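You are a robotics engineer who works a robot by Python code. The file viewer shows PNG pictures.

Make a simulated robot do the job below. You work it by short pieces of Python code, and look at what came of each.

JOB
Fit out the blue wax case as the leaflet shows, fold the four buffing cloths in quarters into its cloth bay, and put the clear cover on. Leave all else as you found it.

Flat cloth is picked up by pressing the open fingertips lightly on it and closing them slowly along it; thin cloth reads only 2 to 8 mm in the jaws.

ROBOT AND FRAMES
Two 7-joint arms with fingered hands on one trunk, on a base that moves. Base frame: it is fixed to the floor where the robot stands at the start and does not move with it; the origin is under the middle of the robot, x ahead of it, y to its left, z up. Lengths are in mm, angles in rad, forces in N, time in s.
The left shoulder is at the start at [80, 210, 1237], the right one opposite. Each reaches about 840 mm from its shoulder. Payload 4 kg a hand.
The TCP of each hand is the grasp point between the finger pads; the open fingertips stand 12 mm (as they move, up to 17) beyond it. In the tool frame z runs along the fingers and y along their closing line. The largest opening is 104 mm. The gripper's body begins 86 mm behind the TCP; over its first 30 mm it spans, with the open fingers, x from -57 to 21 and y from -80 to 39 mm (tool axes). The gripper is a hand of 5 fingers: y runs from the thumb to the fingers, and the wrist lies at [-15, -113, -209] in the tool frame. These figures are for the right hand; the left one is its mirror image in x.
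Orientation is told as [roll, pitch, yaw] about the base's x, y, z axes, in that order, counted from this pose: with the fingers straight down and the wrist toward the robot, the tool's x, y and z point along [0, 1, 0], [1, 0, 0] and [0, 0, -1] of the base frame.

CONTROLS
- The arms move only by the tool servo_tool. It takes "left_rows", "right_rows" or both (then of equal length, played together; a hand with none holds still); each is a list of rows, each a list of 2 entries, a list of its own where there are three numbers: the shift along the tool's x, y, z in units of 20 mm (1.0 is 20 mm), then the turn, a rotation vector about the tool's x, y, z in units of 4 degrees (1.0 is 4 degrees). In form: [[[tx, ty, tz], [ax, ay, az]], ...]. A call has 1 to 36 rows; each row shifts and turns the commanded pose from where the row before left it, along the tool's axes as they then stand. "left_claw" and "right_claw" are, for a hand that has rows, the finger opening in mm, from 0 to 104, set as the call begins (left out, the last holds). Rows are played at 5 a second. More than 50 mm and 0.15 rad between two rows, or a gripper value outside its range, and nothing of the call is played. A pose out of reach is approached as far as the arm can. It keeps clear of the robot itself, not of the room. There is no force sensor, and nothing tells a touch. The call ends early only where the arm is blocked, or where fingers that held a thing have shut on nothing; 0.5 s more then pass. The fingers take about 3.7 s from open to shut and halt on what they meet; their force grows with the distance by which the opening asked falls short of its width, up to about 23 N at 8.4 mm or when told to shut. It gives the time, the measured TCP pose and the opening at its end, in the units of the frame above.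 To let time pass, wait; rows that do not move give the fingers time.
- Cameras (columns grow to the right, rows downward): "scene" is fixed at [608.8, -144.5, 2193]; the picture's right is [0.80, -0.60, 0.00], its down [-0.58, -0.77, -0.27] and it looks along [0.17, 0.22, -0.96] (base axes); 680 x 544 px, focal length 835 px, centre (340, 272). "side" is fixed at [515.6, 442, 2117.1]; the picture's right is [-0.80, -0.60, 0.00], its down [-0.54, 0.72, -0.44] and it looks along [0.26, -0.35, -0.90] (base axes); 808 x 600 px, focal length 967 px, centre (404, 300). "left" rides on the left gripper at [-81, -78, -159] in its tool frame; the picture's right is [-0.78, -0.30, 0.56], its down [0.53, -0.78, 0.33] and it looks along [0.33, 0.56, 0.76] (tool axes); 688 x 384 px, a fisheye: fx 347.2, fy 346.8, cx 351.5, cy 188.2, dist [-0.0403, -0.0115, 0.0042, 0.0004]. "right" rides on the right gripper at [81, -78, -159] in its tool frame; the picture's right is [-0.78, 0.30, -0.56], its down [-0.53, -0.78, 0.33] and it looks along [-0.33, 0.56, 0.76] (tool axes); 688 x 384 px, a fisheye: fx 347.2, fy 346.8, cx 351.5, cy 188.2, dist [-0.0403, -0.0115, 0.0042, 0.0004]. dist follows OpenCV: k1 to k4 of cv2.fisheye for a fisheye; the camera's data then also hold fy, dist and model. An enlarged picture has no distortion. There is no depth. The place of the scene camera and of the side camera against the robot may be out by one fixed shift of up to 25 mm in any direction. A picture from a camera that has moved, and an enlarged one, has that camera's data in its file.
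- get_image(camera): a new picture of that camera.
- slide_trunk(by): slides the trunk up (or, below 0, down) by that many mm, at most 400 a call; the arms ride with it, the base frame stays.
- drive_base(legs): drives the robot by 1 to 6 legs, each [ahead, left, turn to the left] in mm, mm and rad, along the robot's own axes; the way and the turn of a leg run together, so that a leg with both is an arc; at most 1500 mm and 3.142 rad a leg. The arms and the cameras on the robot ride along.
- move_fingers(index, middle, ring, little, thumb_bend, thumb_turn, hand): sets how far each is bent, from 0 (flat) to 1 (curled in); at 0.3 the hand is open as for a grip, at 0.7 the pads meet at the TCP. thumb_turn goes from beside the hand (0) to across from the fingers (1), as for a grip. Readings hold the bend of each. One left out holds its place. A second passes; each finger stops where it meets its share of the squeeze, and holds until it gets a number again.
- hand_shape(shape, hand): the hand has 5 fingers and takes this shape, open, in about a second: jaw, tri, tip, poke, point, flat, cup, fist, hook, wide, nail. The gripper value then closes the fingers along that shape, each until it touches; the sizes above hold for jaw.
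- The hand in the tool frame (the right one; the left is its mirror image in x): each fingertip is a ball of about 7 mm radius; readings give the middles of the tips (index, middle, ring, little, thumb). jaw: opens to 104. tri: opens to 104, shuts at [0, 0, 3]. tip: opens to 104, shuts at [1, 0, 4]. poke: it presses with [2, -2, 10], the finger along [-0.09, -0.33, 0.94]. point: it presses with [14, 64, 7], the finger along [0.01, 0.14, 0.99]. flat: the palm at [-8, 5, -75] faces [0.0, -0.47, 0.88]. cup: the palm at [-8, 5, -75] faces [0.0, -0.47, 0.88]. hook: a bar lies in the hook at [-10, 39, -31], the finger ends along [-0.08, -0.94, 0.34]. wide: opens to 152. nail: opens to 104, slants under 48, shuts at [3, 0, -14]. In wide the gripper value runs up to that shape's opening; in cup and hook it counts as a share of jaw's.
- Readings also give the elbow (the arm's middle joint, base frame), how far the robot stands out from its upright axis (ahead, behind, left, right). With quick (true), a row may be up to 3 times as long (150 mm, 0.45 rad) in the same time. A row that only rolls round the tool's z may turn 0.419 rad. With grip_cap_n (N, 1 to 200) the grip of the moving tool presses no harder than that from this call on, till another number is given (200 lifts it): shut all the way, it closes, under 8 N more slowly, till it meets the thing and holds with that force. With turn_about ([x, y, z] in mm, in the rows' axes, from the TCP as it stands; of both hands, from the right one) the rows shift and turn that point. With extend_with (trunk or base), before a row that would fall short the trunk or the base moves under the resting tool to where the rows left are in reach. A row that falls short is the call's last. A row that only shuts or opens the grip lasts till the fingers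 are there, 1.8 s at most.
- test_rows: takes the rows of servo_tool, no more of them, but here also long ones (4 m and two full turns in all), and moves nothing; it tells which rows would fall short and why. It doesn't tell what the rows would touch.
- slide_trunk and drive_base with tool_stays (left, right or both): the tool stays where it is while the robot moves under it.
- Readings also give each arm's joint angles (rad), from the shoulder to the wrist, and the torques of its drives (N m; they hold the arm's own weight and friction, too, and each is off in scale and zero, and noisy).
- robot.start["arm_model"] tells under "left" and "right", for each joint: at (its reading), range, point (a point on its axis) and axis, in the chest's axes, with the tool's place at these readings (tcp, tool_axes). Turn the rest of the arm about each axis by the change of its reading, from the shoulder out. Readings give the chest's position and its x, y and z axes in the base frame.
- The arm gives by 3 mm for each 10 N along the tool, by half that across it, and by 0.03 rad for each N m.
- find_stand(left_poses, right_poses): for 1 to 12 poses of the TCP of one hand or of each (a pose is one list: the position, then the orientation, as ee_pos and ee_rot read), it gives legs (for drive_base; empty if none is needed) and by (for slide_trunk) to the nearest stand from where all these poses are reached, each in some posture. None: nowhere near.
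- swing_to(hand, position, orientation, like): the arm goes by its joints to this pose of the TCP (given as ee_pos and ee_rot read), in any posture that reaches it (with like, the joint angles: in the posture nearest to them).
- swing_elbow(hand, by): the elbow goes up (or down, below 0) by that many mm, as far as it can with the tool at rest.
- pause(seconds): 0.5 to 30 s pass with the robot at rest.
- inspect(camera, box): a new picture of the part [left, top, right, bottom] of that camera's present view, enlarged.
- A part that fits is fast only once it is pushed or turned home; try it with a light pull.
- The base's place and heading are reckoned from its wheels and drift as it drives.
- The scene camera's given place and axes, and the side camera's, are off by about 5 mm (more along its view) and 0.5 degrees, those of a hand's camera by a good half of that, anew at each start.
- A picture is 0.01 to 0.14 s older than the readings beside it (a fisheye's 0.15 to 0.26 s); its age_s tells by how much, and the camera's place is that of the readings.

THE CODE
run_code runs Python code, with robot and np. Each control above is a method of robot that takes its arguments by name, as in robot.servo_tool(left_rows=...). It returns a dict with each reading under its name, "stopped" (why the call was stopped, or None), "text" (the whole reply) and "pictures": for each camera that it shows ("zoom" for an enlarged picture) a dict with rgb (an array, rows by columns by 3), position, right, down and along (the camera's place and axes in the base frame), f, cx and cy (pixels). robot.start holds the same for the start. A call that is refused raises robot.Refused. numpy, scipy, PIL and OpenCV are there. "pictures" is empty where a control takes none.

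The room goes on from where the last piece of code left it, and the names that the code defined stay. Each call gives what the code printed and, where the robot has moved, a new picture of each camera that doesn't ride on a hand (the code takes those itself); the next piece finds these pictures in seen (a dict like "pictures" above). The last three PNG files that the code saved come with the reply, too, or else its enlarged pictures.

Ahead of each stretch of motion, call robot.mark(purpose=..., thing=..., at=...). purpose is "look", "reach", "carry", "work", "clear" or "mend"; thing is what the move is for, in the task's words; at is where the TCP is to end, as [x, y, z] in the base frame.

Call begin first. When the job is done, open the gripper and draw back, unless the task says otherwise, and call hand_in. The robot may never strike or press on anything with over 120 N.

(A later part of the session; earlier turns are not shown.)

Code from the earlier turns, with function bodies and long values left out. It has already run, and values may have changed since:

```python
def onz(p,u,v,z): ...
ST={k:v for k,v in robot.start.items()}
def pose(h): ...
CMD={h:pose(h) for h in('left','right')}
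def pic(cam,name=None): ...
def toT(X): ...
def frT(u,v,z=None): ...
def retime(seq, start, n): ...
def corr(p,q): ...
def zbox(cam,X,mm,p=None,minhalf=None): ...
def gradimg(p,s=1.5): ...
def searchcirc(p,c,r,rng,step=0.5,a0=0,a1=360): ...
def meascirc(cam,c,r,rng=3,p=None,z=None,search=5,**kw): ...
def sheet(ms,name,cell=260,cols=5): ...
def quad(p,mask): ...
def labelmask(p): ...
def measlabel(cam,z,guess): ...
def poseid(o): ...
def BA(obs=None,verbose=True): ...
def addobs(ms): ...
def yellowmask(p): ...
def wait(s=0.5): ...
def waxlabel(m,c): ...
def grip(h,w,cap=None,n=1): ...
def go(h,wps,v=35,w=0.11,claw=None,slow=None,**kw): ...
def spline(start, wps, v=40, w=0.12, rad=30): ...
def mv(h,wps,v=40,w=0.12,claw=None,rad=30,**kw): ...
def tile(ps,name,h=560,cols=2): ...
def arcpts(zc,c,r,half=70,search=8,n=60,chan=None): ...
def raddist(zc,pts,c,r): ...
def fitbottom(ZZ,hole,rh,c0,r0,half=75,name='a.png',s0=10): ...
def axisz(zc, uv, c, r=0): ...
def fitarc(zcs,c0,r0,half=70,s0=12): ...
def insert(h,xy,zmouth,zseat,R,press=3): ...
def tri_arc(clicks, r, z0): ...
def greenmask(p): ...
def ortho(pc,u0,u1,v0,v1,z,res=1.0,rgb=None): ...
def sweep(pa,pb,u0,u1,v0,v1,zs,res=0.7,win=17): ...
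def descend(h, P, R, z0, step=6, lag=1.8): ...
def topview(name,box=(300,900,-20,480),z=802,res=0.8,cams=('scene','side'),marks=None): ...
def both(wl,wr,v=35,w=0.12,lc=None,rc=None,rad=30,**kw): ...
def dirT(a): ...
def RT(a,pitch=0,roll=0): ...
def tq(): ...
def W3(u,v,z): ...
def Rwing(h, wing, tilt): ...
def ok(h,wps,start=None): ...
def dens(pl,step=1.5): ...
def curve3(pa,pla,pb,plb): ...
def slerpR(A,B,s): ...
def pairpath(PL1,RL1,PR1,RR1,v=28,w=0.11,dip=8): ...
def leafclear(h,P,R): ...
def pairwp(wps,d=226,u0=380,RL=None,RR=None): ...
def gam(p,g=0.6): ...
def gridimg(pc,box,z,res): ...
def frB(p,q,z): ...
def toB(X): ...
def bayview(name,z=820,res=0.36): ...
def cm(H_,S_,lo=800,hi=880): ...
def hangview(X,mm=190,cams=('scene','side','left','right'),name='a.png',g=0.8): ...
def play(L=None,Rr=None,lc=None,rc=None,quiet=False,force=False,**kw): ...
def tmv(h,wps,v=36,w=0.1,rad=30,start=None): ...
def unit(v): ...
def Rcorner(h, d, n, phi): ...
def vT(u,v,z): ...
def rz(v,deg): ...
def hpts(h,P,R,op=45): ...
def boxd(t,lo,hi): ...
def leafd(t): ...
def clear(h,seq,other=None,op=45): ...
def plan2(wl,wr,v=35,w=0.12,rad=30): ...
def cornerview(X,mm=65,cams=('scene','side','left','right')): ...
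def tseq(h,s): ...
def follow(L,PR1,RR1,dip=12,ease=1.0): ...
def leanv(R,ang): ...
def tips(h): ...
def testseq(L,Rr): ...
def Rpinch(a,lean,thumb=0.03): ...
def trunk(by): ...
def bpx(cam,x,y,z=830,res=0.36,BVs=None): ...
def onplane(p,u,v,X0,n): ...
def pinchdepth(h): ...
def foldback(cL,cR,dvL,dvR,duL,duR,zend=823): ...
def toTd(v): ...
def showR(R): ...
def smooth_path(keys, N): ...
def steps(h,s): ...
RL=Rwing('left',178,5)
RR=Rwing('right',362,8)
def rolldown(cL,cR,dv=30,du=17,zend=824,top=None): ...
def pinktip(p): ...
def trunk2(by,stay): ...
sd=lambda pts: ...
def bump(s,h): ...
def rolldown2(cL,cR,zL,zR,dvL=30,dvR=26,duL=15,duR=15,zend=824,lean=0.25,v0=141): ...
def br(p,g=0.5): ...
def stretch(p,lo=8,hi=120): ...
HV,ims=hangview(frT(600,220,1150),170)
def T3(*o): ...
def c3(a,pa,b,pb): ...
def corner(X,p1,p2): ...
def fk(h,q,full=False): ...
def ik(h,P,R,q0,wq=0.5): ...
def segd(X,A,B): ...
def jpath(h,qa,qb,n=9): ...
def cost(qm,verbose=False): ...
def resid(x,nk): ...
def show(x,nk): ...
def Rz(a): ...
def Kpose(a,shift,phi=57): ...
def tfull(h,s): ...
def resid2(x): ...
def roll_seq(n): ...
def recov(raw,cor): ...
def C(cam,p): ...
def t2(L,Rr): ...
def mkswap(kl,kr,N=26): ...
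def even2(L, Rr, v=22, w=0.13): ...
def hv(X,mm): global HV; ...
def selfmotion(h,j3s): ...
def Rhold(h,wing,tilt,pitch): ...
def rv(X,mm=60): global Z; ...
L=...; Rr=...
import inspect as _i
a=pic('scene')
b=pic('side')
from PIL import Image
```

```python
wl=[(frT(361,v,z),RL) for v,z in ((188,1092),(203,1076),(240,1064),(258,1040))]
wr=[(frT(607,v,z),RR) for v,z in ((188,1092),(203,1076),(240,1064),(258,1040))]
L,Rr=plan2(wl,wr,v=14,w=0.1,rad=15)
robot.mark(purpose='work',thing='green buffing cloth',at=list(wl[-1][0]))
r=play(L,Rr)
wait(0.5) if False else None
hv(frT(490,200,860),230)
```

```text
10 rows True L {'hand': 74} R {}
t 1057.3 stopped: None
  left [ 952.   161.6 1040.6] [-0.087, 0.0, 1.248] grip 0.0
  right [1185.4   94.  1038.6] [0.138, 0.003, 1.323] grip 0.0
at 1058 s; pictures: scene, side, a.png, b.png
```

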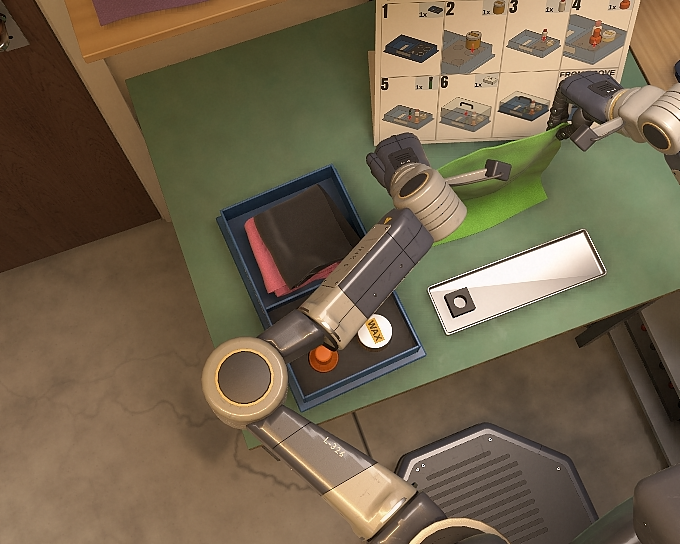

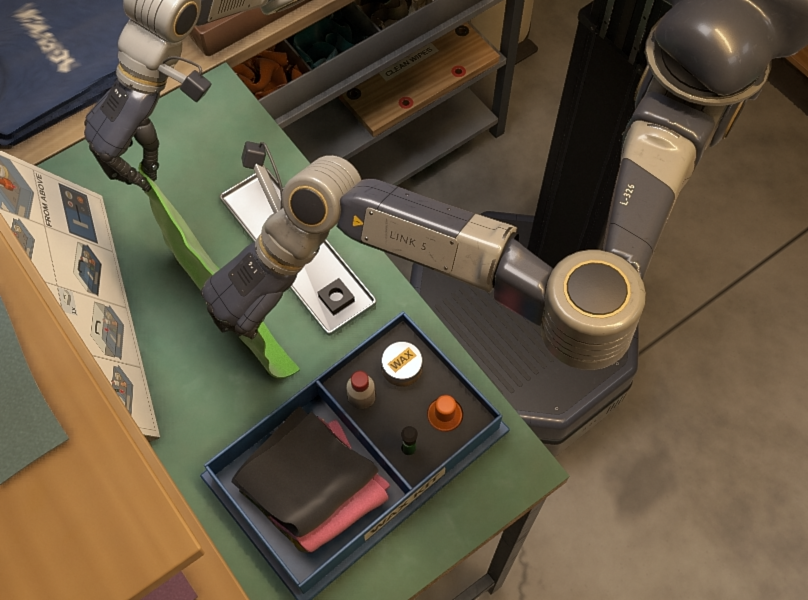

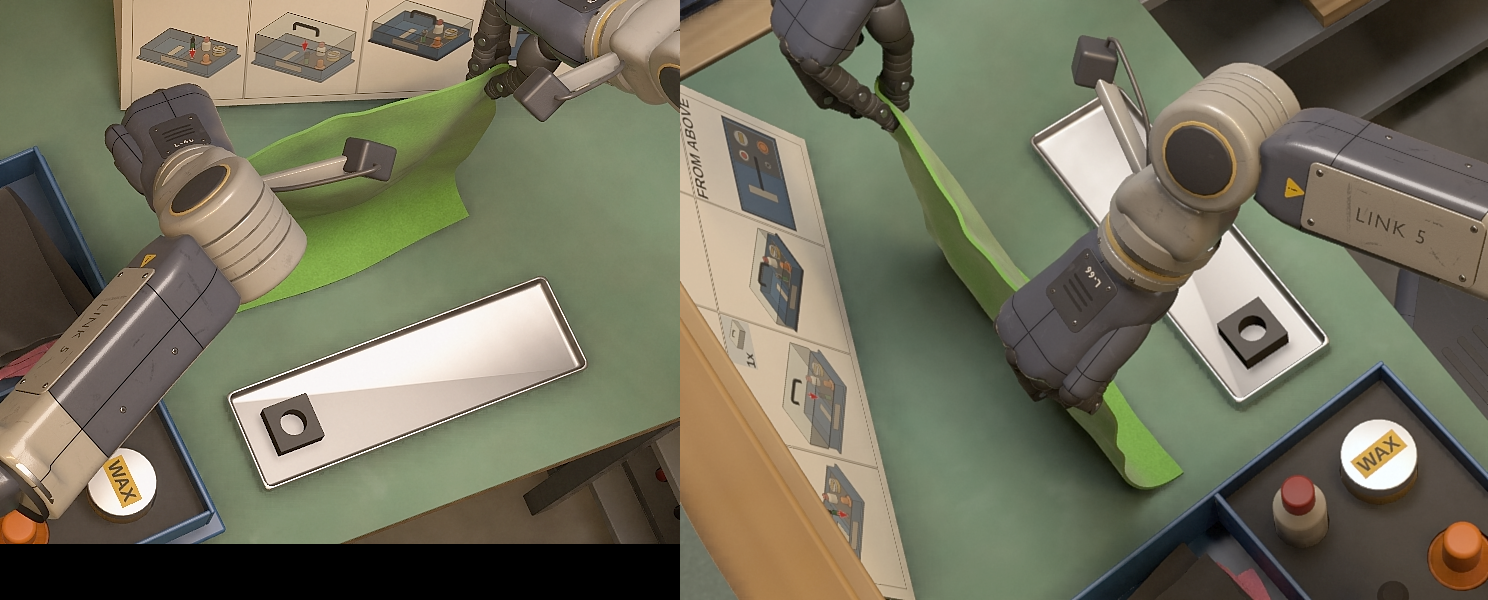

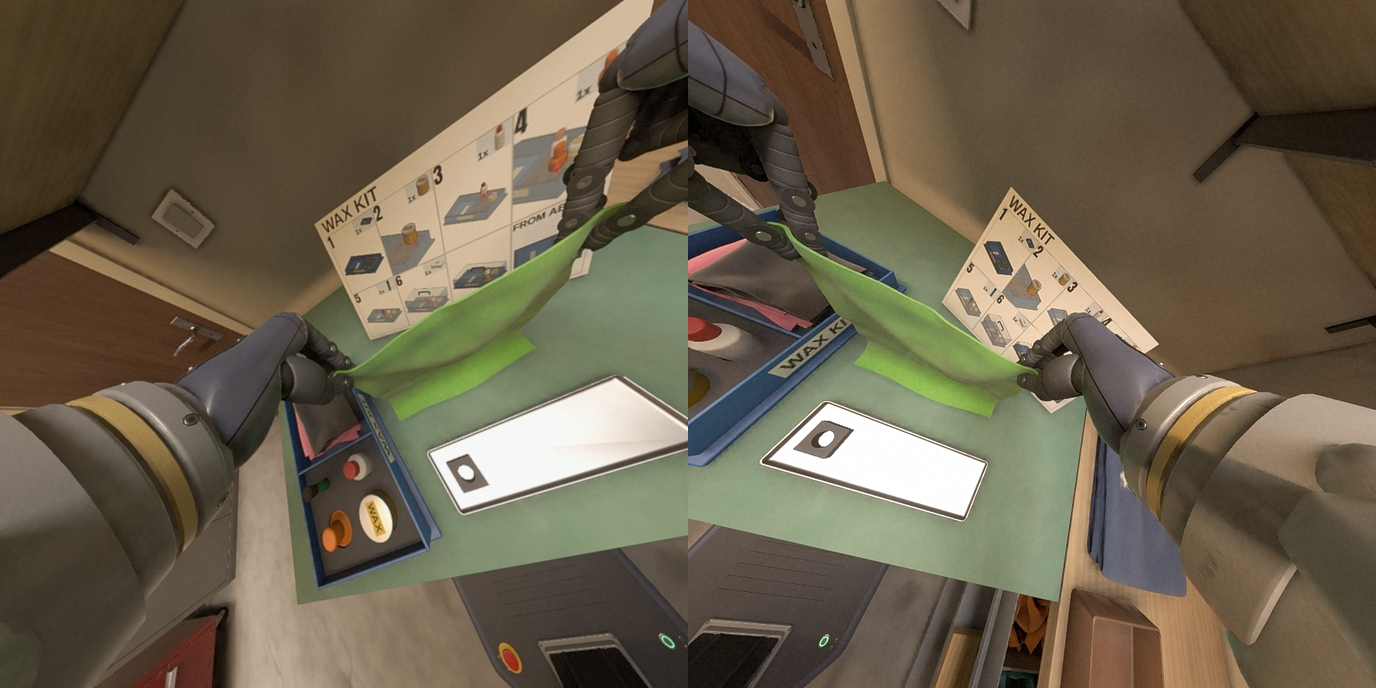

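```python
print(HV.keys())
XL=T3((HV['side'],503,472),(HV['left'],401,420),(HV['right'],166,362))
XR=T3((HV['scene'],469,214),(HV['left'],536,347),(HV['right'],303,417))
for cam,x,y in (('side',503,472),('left',401,420),('right',166,362),('scene',469,214),('left',536,347),('right',303,417)):
    print(cam,toT(onz(HV[cam],x,y,805)).round(1))
print([toT(pose(h)[0]).round(1) for h in('left','right')])
tv=topview('a.png',box=(300,700,140,400),z=805,res=0.5)
```

```text
dict_keys(['scene', 'side', 'left', 'right'])
[352.3 210.1 805.7] [1.5 1.8 1.9]
[635.4 227.3 800.9] [0.3 0.8 0.6]
side [351.6 208.9 805. ]
left [353.9 209.7 805. ]
right [350.9 211.9 805. ]
scene [633.6 226.4 805. ]
left [633.3 226.1 805. ]
right [634.8 227.5 805. ]
[array([ 361.7,  257.8, 1040.6]), array([ 604.7,  259.6, 1038.6])]
at 1058 s; pictures: a.png
```

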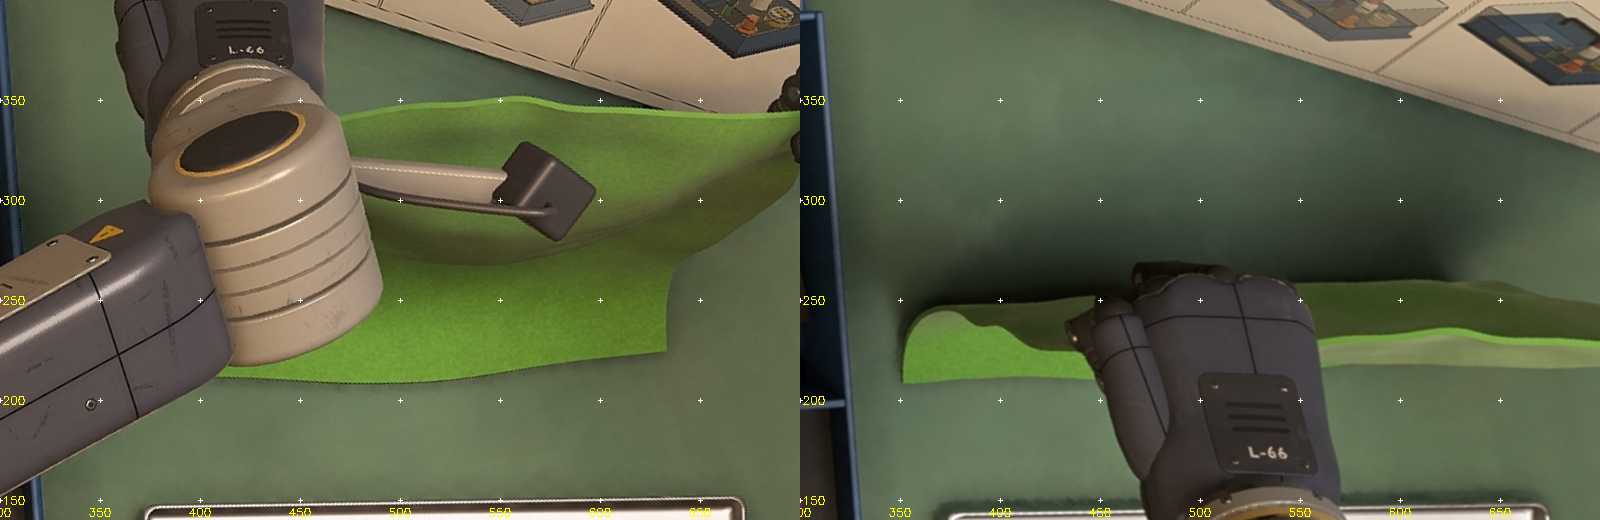

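```python
cL=np.array([352.,210.]); cR=np.array([634.,226.])
for vv,zz in ((365,931),(355,935),(345,940),(335,945)):
    print(vv,zz,clear('right',[(frT(607,vv,zz),RR)],op=0), clear('right',[(frT(607,vv,zz),leanv(RR,0.15))],op=0), tseq('right',[(frT(607,vv,zz),RR)]), tseq('left',[(frT(366,vv-12,zz),RL)]))
```

```text
365 931 {'table': 114, 'leaf': 18} {'table': 115, 'leaf': 28} ok ok
355 935 {'table': 118, 'leaf': 29} {'table': 119, 'leaf': 38} ok ok
345 940 {'leaf': 39} {'leaf': 49} ok ok
335 945 {'leaf': 50} {'leaf': 60} ok ok
at 1058 s; pictures: scene, side
```

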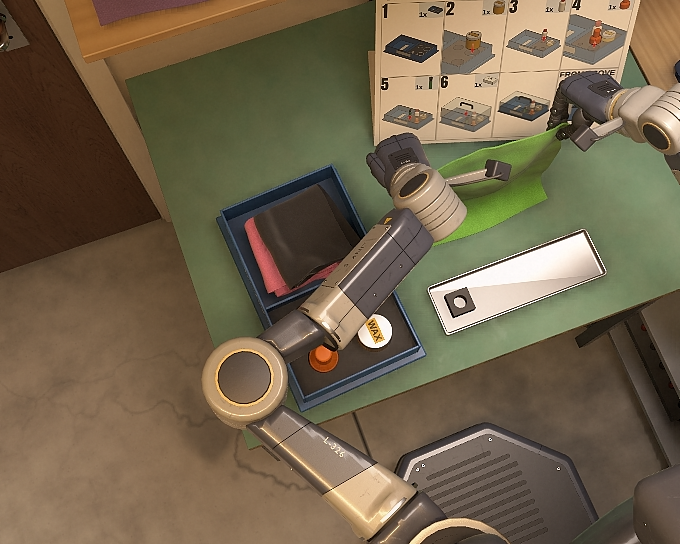

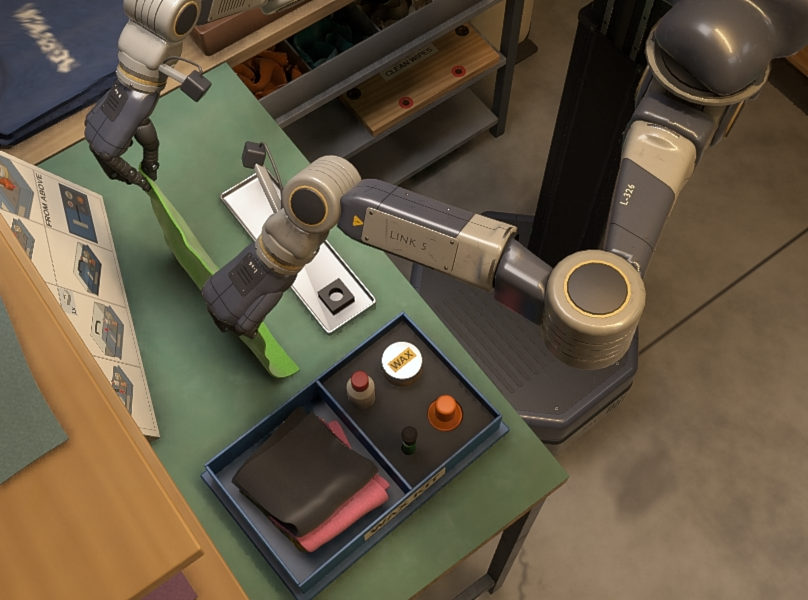

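```python
wl=[(frT(362,350,934),RL)]; wr=[(frT(607,358,936),RR)]
L,Rr=plan2(wl,wr,v=16)
robot.mark(purpose='work',thing='green buffing cloth',at=list(wl[-1][0]))
r=play(L,Rr)
hv(frT(490,290,850),230)
```

```text
11 rows True L {'table': 118, 'case': 84, 'leaf': 93, 'hand': 73} R {'table': 119, 'leaf': 20}
t 1060.6 stopped: None
  left [979.  249.3 933.5] [-0.087, 0.0, 1.248] grip 0.0
  right [1213.6  189.6  934.3] [0.138, 0.003, 1.323] grip 0.0
at 1061 s; pictures: scene, side, a.png, b.png
```

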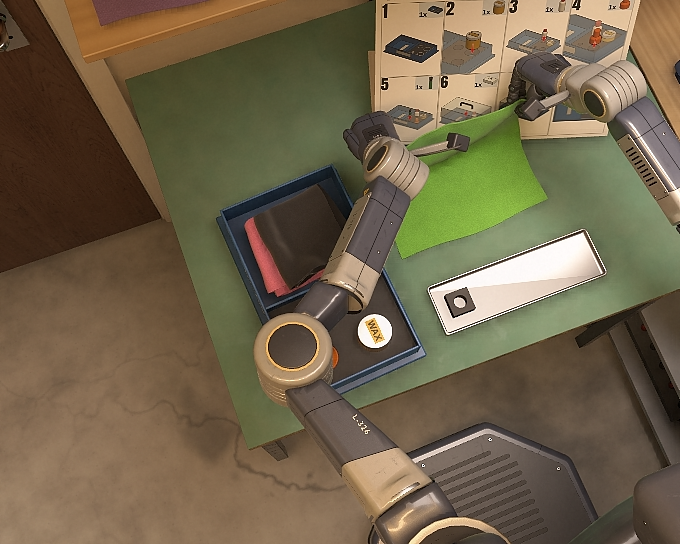

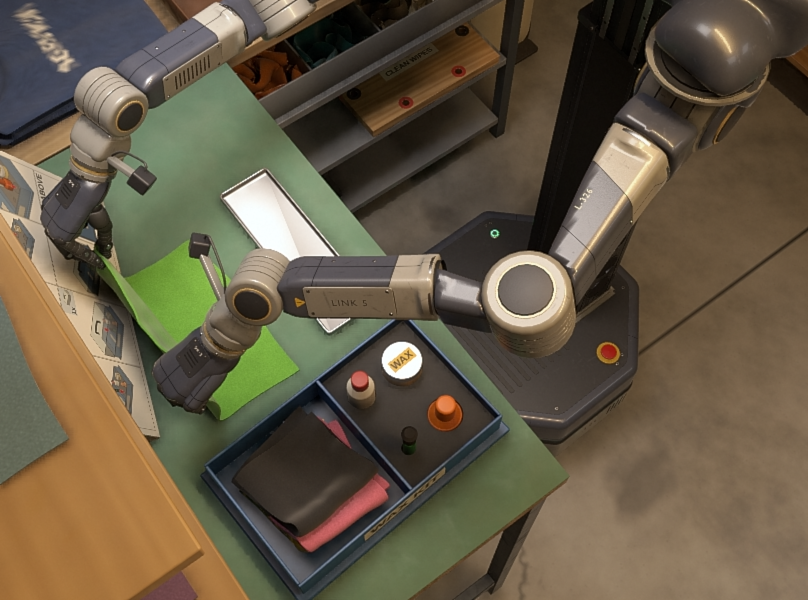

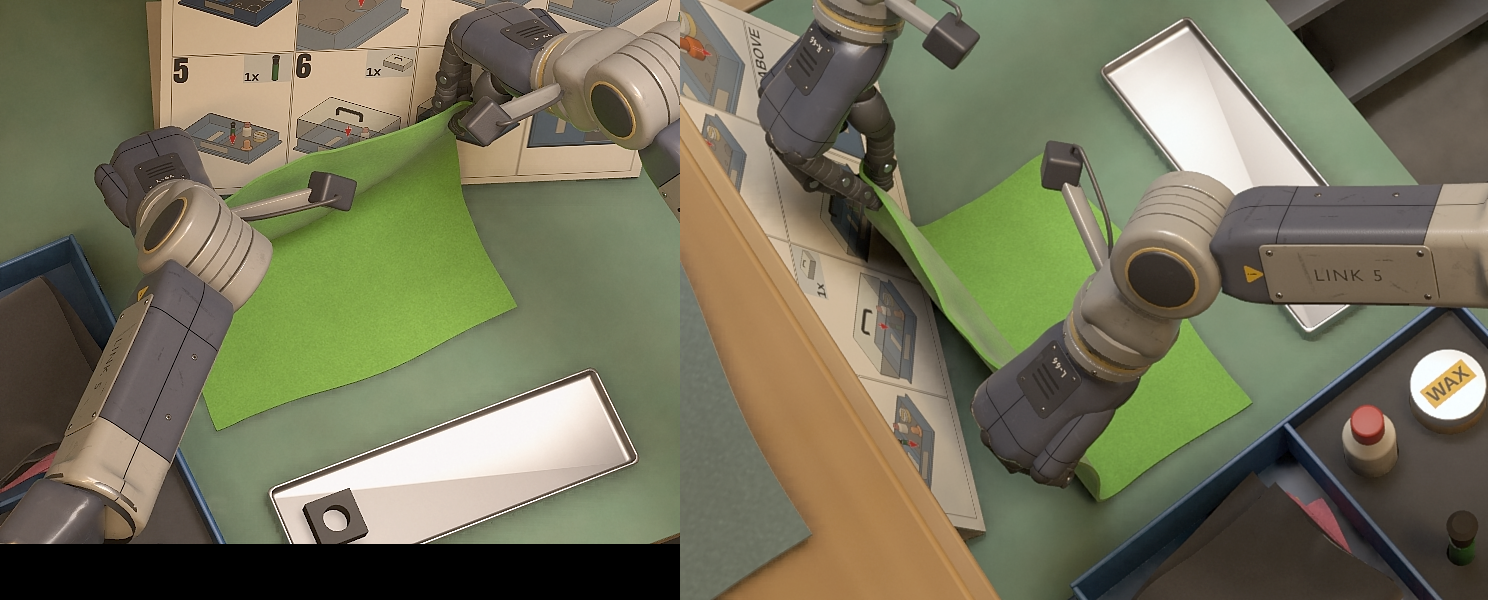

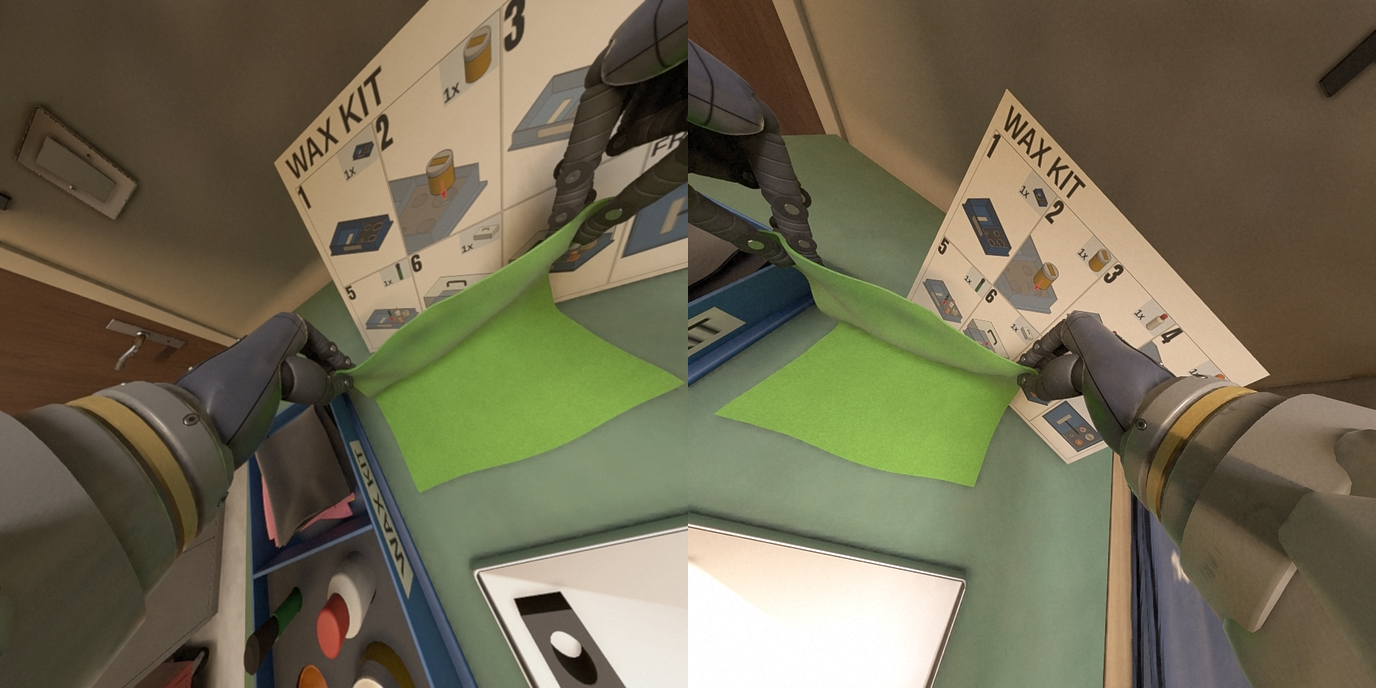

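```python
XL=T3((HV['scene'],216,431),(HV['side'],572,402),(HV['left'],420,492),(HV['right'],28,413))
XR=T3((HV['scene'],517,307),(HV['left'],683,383),(HV['right'],288,487))
cL=toT(XL)[:2]; cR=toT(XR)[:2]
print(cL,cR)
# start the roll from where the hands stand
def rolldown3(cL,cR,dvL,dvR,duL,duR,zend=824,lean=0.2):
    RL2,RR2=leanv(RL,lean),leanv(RR,lean); out=[]
    for h,c,sg,R2_,dv,du in (('left',cL,1,RL2,dvL,duL),('right',cR,-1,RR2,dvR,duR)):
        t0=toT(CMD[h][0]); R0_=CMD[h][1]; ue=c[0]+sg*du; ve=c[1]+dv; w=[]
        for f,dz in ((0.27,-2),(0.55,-3),(0.8,-1),(1.0,0)):
            w.append((frT(t0[0]+(ue-t0[0])*f, t0[1]+(ve-t0[1])*f, t0[2]+(zend-t0[2])*f+dz),slerpR(R0_,R2_,min(1,f*1.15))))
        out.append(w)
    print([toT(o[-1][0]).round(1) for o in out])
    return plan2(out[0],out[1],v=15,w=0.1,rad=10)
L,Rr=rolldown3(cL,cR,33,33,17,20)
rv(pose('left')[0],50)
```

```text
[352.1 209.5 803. ] [1.  0.6 1.2 0.9]
[636.3 224.9 799.7] [1.5 0.6 1.5]
[352.14 209.45] [636.31 224.95]
[array([369.1, 242.5, 824. ]), array([616.3, 257.9, 824. ])]
12 rows True L {'table': 4, 'tray': 37, 'case': 21, 'parts': 11, 'leaf': 95, 'hand': 74} R {'table': 4, 'tray': 49, 'leaf': 22}
at 1061 s; pictures: scene, side, a.png
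```

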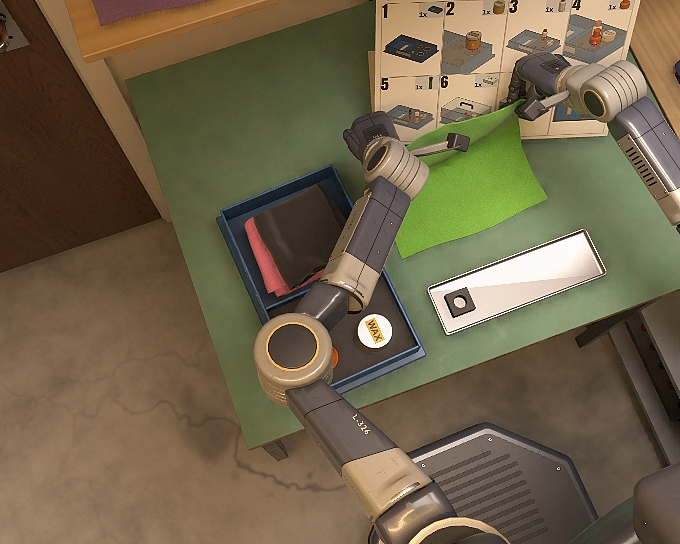

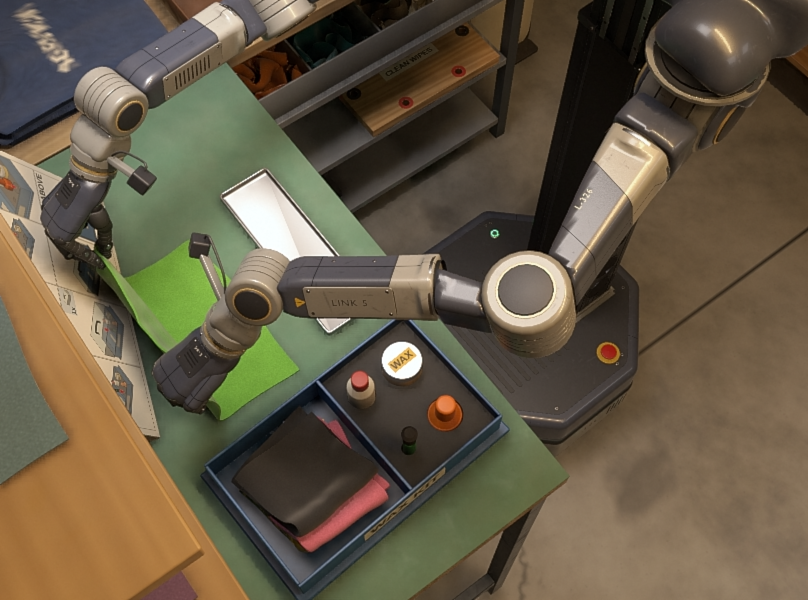

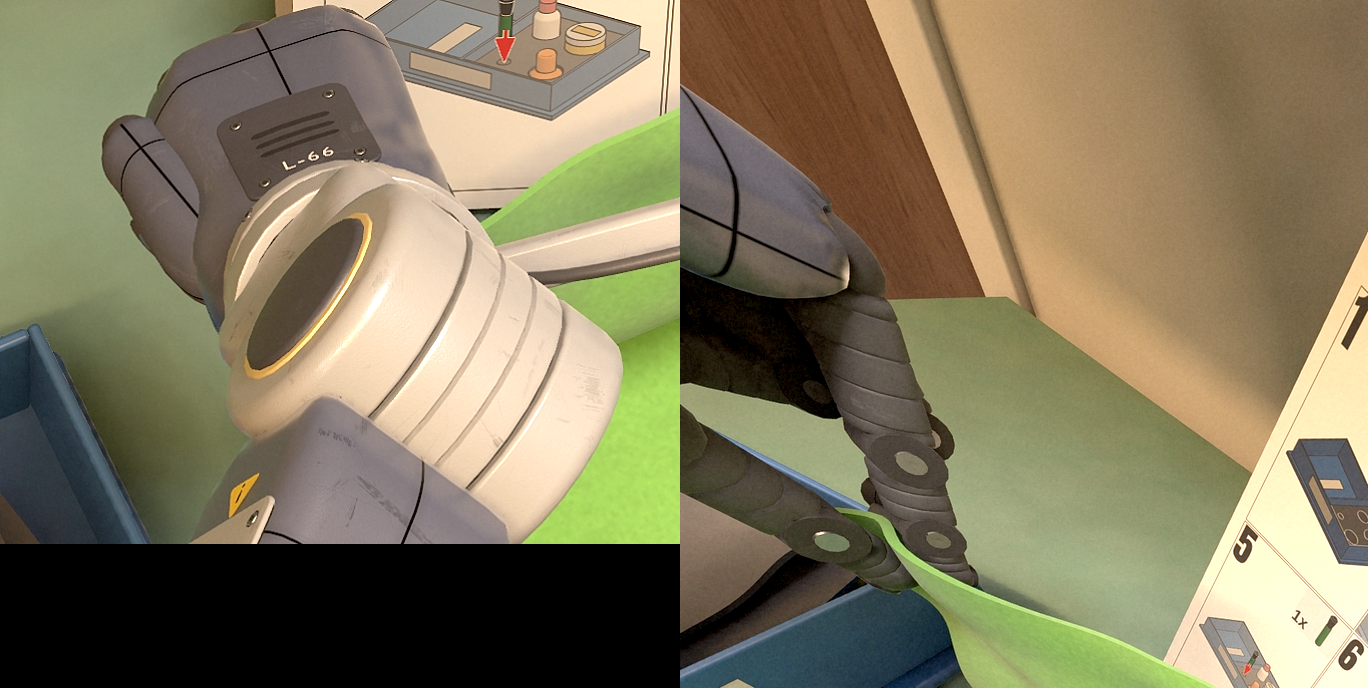

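```python
robot.mark(purpose='work',thing='green buffing cloth',at=list(L[-1][0]))
r=play(L,Rr)
hv(frT(490,270,815),200)
```

```text
t 1063.9 stopped: None
  left [956.1 144.1 824. ] [-0.078, -0.195, 1.244] grip 0.0
  right [1194.4   89.8  822.3] [0.127, -0.19, 1.321] grip 0.0
at 1064 s; pictures: scene, side, a.png, b.png
```

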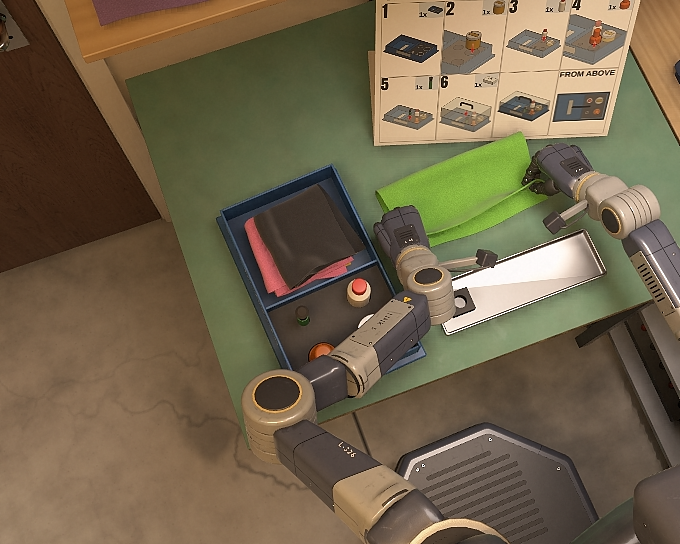

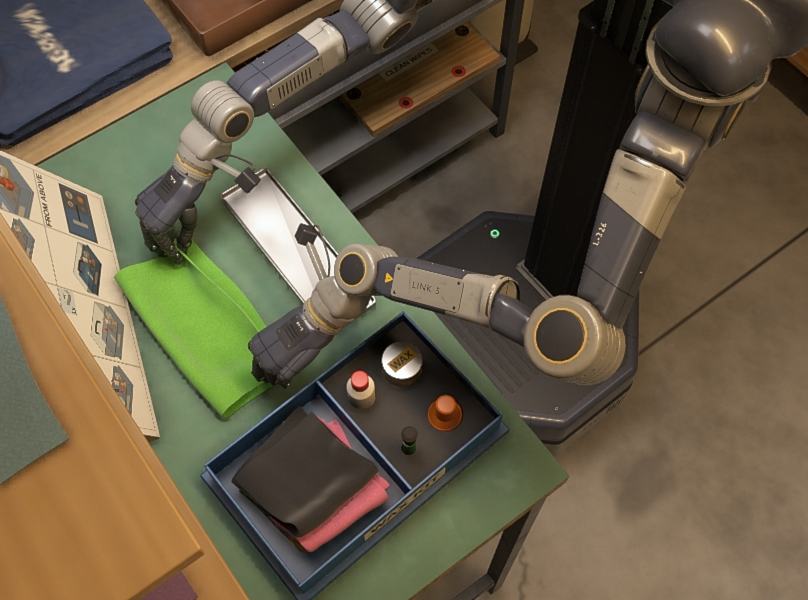

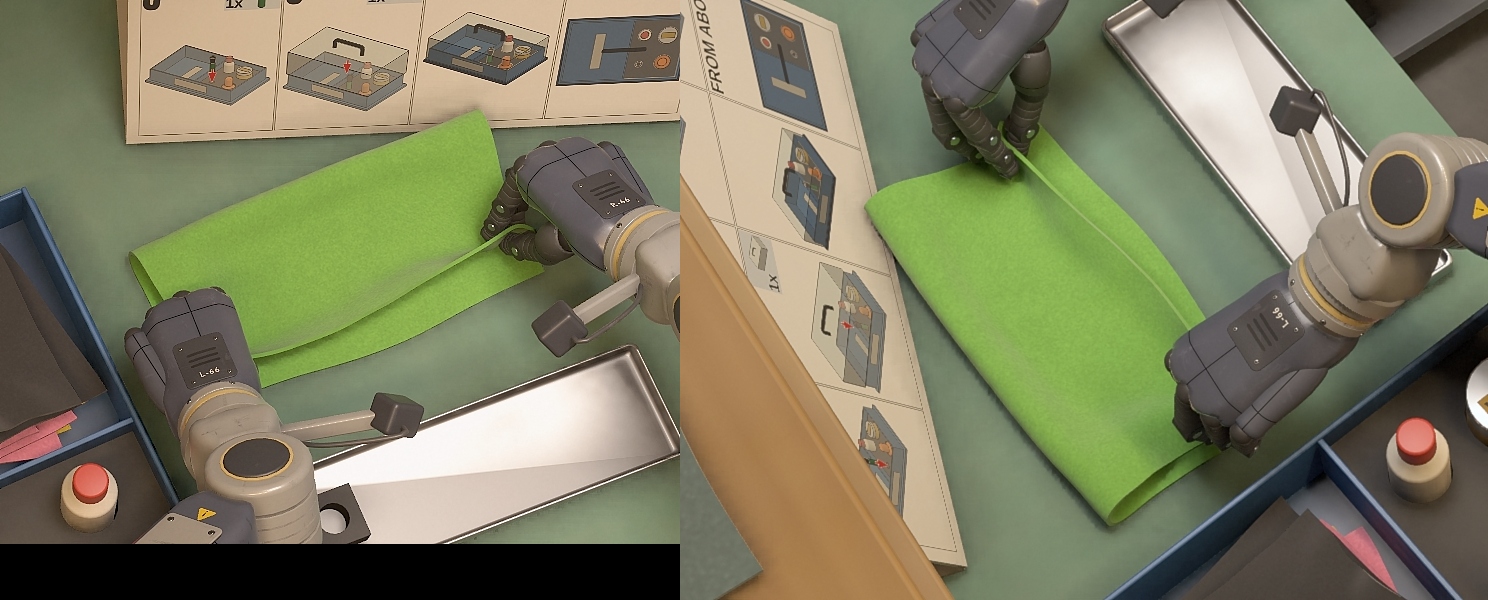

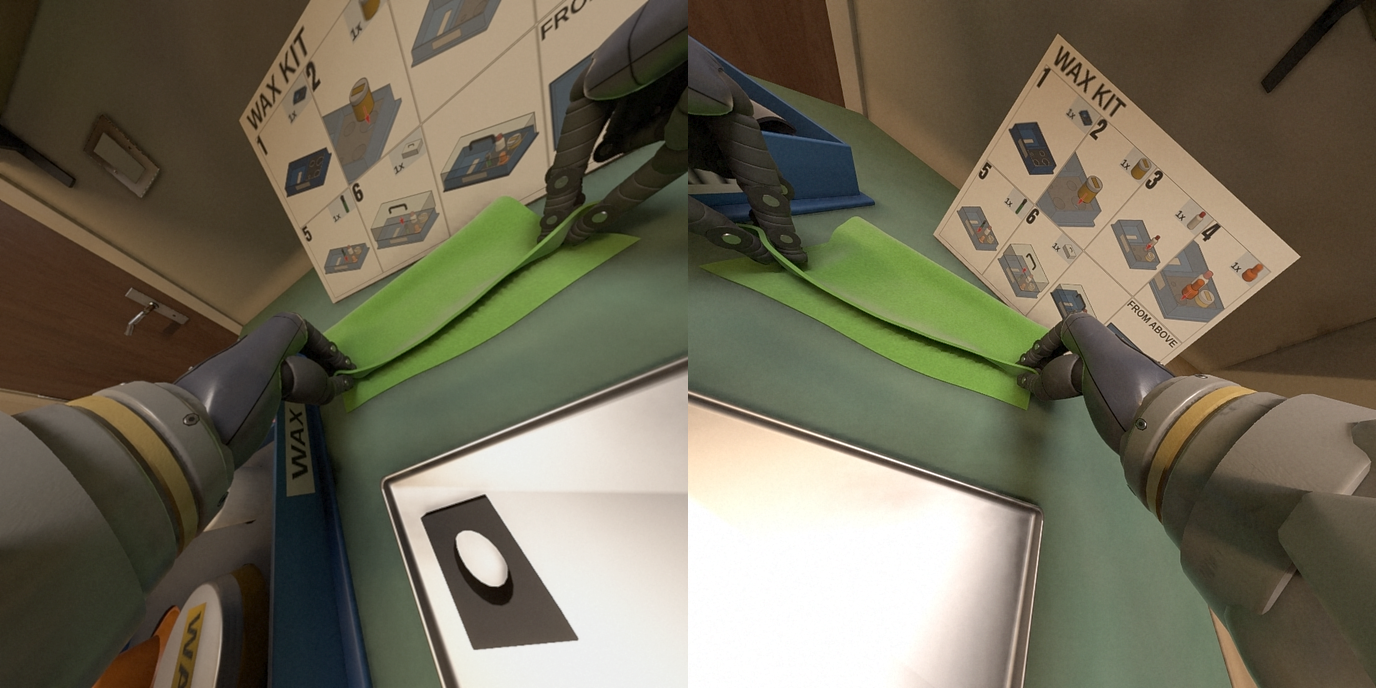

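```python
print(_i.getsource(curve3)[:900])
for cam,x,y in (('scene',300,345),('scene',380,300),('scene',450,260),('side',380,192),('side',430,240),('side',480,290)):
    print(cam,[toT(onz(HV[cam],x,y,z)).round(0)[:2] for z in (810,820,830)])
for cam,x,y in (('scene',300,375),('scene',390,345),('scene',470,303)):
    print('hem',toT(onz(HV[cam],x,y,805)).round(0))
tv=topview('a.png',box=(320,680,180,400),z=820,res=0.5)
```

```text
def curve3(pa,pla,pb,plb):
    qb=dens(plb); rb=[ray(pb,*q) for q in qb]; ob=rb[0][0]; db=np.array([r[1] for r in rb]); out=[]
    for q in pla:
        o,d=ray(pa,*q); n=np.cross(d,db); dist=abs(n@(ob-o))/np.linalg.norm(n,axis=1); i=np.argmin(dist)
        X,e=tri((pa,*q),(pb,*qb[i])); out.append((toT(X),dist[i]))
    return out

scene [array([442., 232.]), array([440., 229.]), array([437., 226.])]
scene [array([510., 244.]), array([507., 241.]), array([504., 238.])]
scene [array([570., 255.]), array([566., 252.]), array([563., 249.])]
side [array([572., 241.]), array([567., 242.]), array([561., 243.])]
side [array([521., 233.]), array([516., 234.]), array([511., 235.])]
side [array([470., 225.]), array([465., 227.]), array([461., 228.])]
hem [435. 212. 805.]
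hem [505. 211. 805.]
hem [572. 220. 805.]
at 1064 s; pictures: a.png
```

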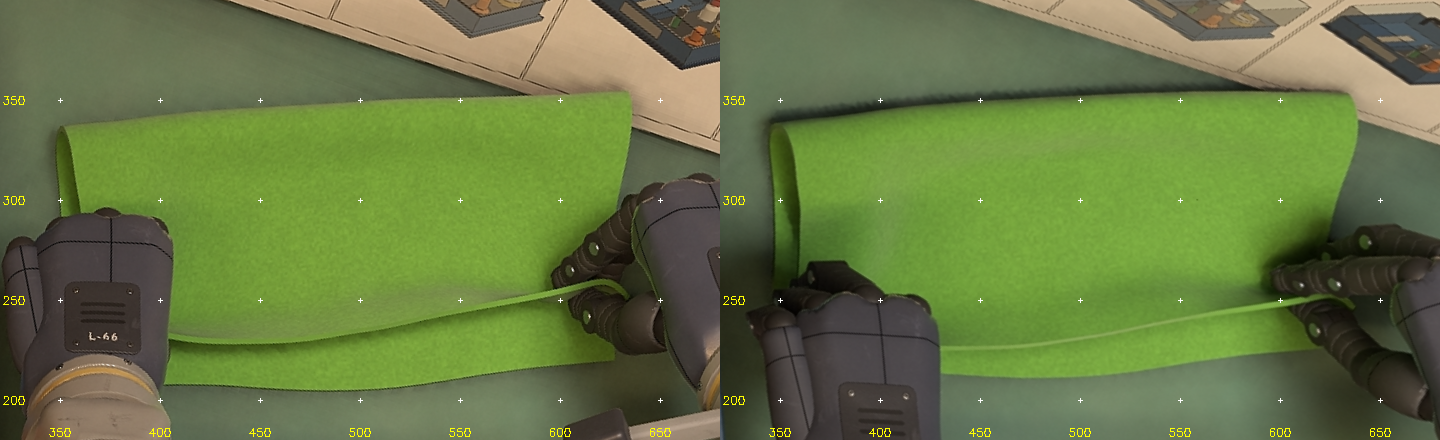

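```python
def off(h,du,dv,dz,R=None):
    t=toT(CMD[h][0]); return (frT(t[0]+du,t[1]+dv,t[2]+dz), CMD[h][1] if R is None else R)
robot.mark(purpose='clear',thing='green buffing cloth',at=list(off('left',0,-25,22)[0]))
L=[off('left',0,-4,0)]*3; Rr=[off('right',0,-4,0)]*3
r=play(L,Rr,lc=30,rc=30)
wl=[off('left',0,-17,2),off('left',0,-21,22),off('left',8,-25,80)]
wr=[off('right',0,-17,2),off('right',0,-21,22),off('right',20,-40,110),off('right',70,-110,230)]
L=spline(CMD['left'],wl[:2],12,0.1,6); Rr=spline(CMD['right'],wr[:2],12,0.1,6)
n=max(len(L),len(Rr)); L=retime(L,CMD['left'],n); Rr=retime(Rr,CMD['right'],n)
L2=spline(L[-1],wl[2:],25,0.1,20); R2=spline(Rr[-1],wr[2:],35,0.1,30)
L2=L2+[L2[-1]]*(len(R2)-len(L2))
print(len(L),len(L2),clear('left',L+L2,op=30),clear('right',Rr+R2,op=30))
r=play(L+L2,Rr+R2)
tv=topview('a.png',box=(320,680,180,400),z=809,res=0.5)
```

```text
t 1064.9 stopped: None
  left [954.3 140.1 823.9] [-0.078, -0.195, 1.244] grip 29.2
  right [1193.3   86.9  822.6] [0.127, -0.188, 1.323] grip 29.5
4 8 {'table': 6, 'tray': 29, 'case': 21, 'parts': 10} {'table': 6, 'tray': 41, 'leaf': 67}
t 1067.9 stopped: None
  left [955.3 113.7 904. ] [-0.078, -0.195, 1.244] grip 30.1
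  right [1230.3  -37.7 1053.4] [0.127, -0.19, 1.323] grip 30.1
at 1068 s; pictures: scene, side, a.png
```

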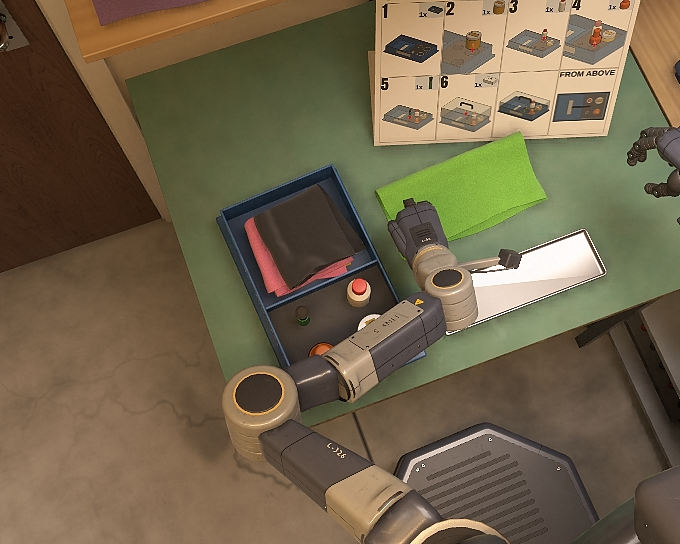

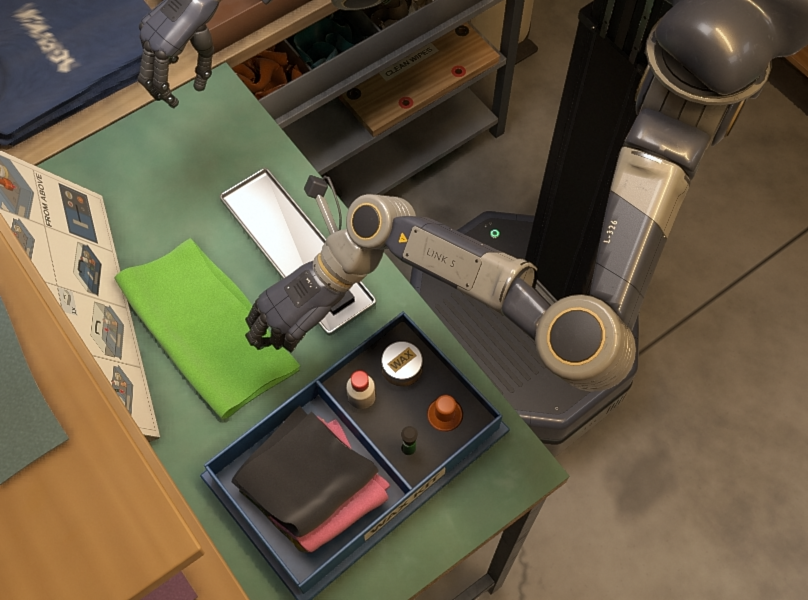

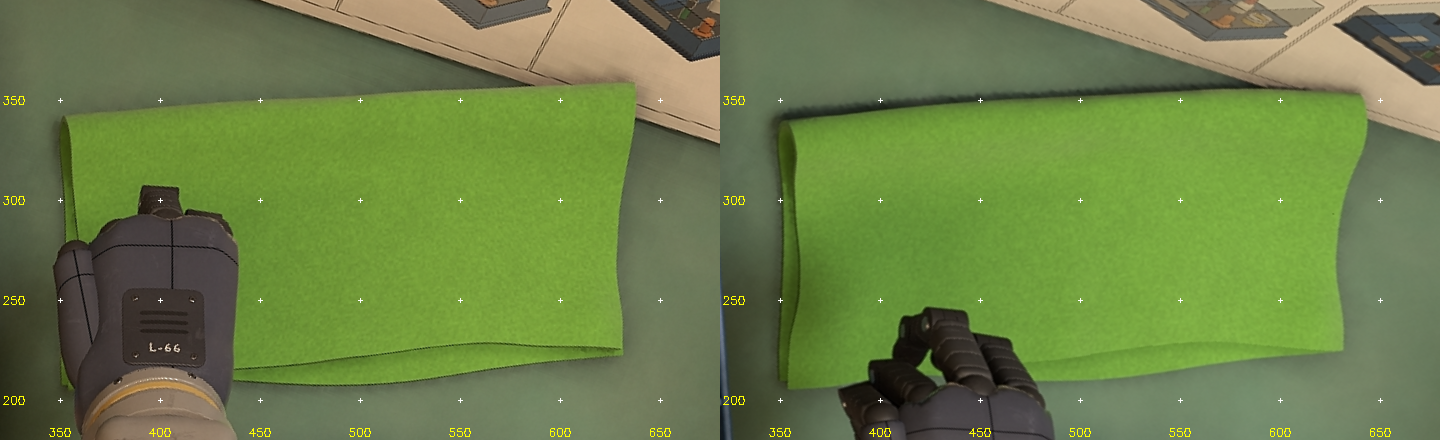

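```python
ang=3.3
ctr=np.array([491.5,282.]); dvec=np.array([np.cos(np.radians(ang)),np.sin(np.radians(ang))])
pc=ctr+6*dvec
Rp=Rpinch(ang,0.5)
print(pc, ST['chest position'] if isinstance(ST,dict) and 'chest position' in ST else '')
for drop in (70,90,110,130):
    w=[(frT(440,240,945),slerpR(CMD['left'][1],Rp,0.5)),(frT(*pc,813.4+drop+35),Rp),(frT(*pc,813.4+drop),Rp)]
    print(drop,tmv('left',w))
print(clear('left',[(frT(*pc,813.4),Rp)],op=66))
```

```text
[497.49 282.35] [824.9, -409.1, 1256.3]
70 ok
90 ok
110 ok
130 ok
{'table': -1, 'tray': 115, 'case': 117, 'parts': 119, 'leaf': 63}
at 1068 s; pictures: scene, side
```

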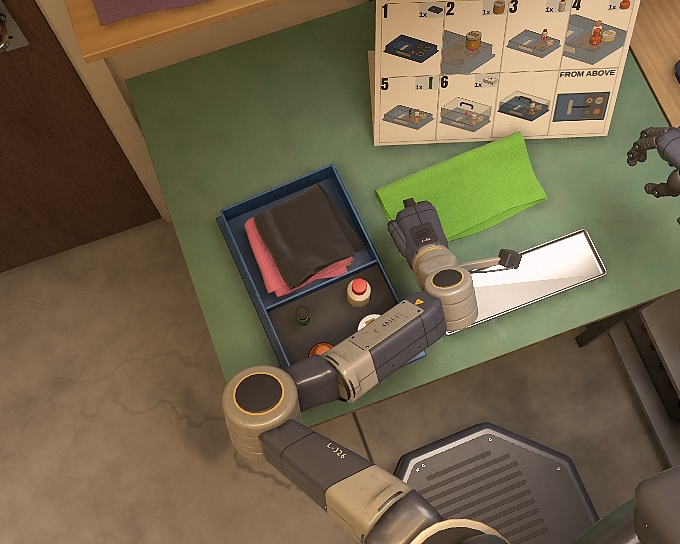

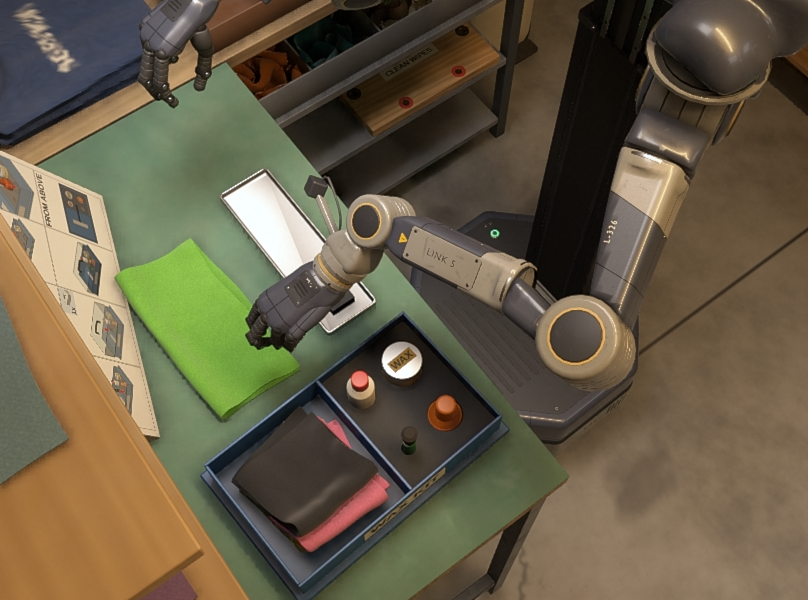

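```python
robot.mark(purpose='reach',thing='green buffing cloth',at=list(frT(*pc,813.4)))
w=[(frT(435,240,935),slerpR(CMD['left'][1],Rp,0.5)),(frT(*pc,935),Rp)]
s=spline(CMD['left'],w,30,0.12,30); print(len(s),clear('left',s,op=66))
r=play(s,None,lc=66)
trunk(-90)
print(toT(pose('left')[0]), ST['left_fingertips'])
tv=topview('a.png',box=(320,680,180,400),z=809,res=0.5)
z_=zbox('left',frT(*pc,809),70); Image.fromarray(z_['rgb']).save('b.png')
```

```text
14 {'table': 84, 'tray': 66, 'case': 71, 'parts': 73}
t 1071.2 stopped: None
  left [1090.7  146.5  935. ] [0.005, -0.035, -0.232] grip 66.8
trunk None [825.4, -409.1, 1166.3] [array([1.7, 0.4, 0.6]), array([-1. ,  1.8, -0.4])]
[499.16 282.76 845.6 ] [[-7.9, 40.0, 4.1], [9.0, 39.8, 3.9], [23.8, -7.5, -55.2], [36.2, -7.7, -62.1], [0.1, -41.3, 3.3]]
at 1073 s; pictures: scene, side, a.png, b.png
```

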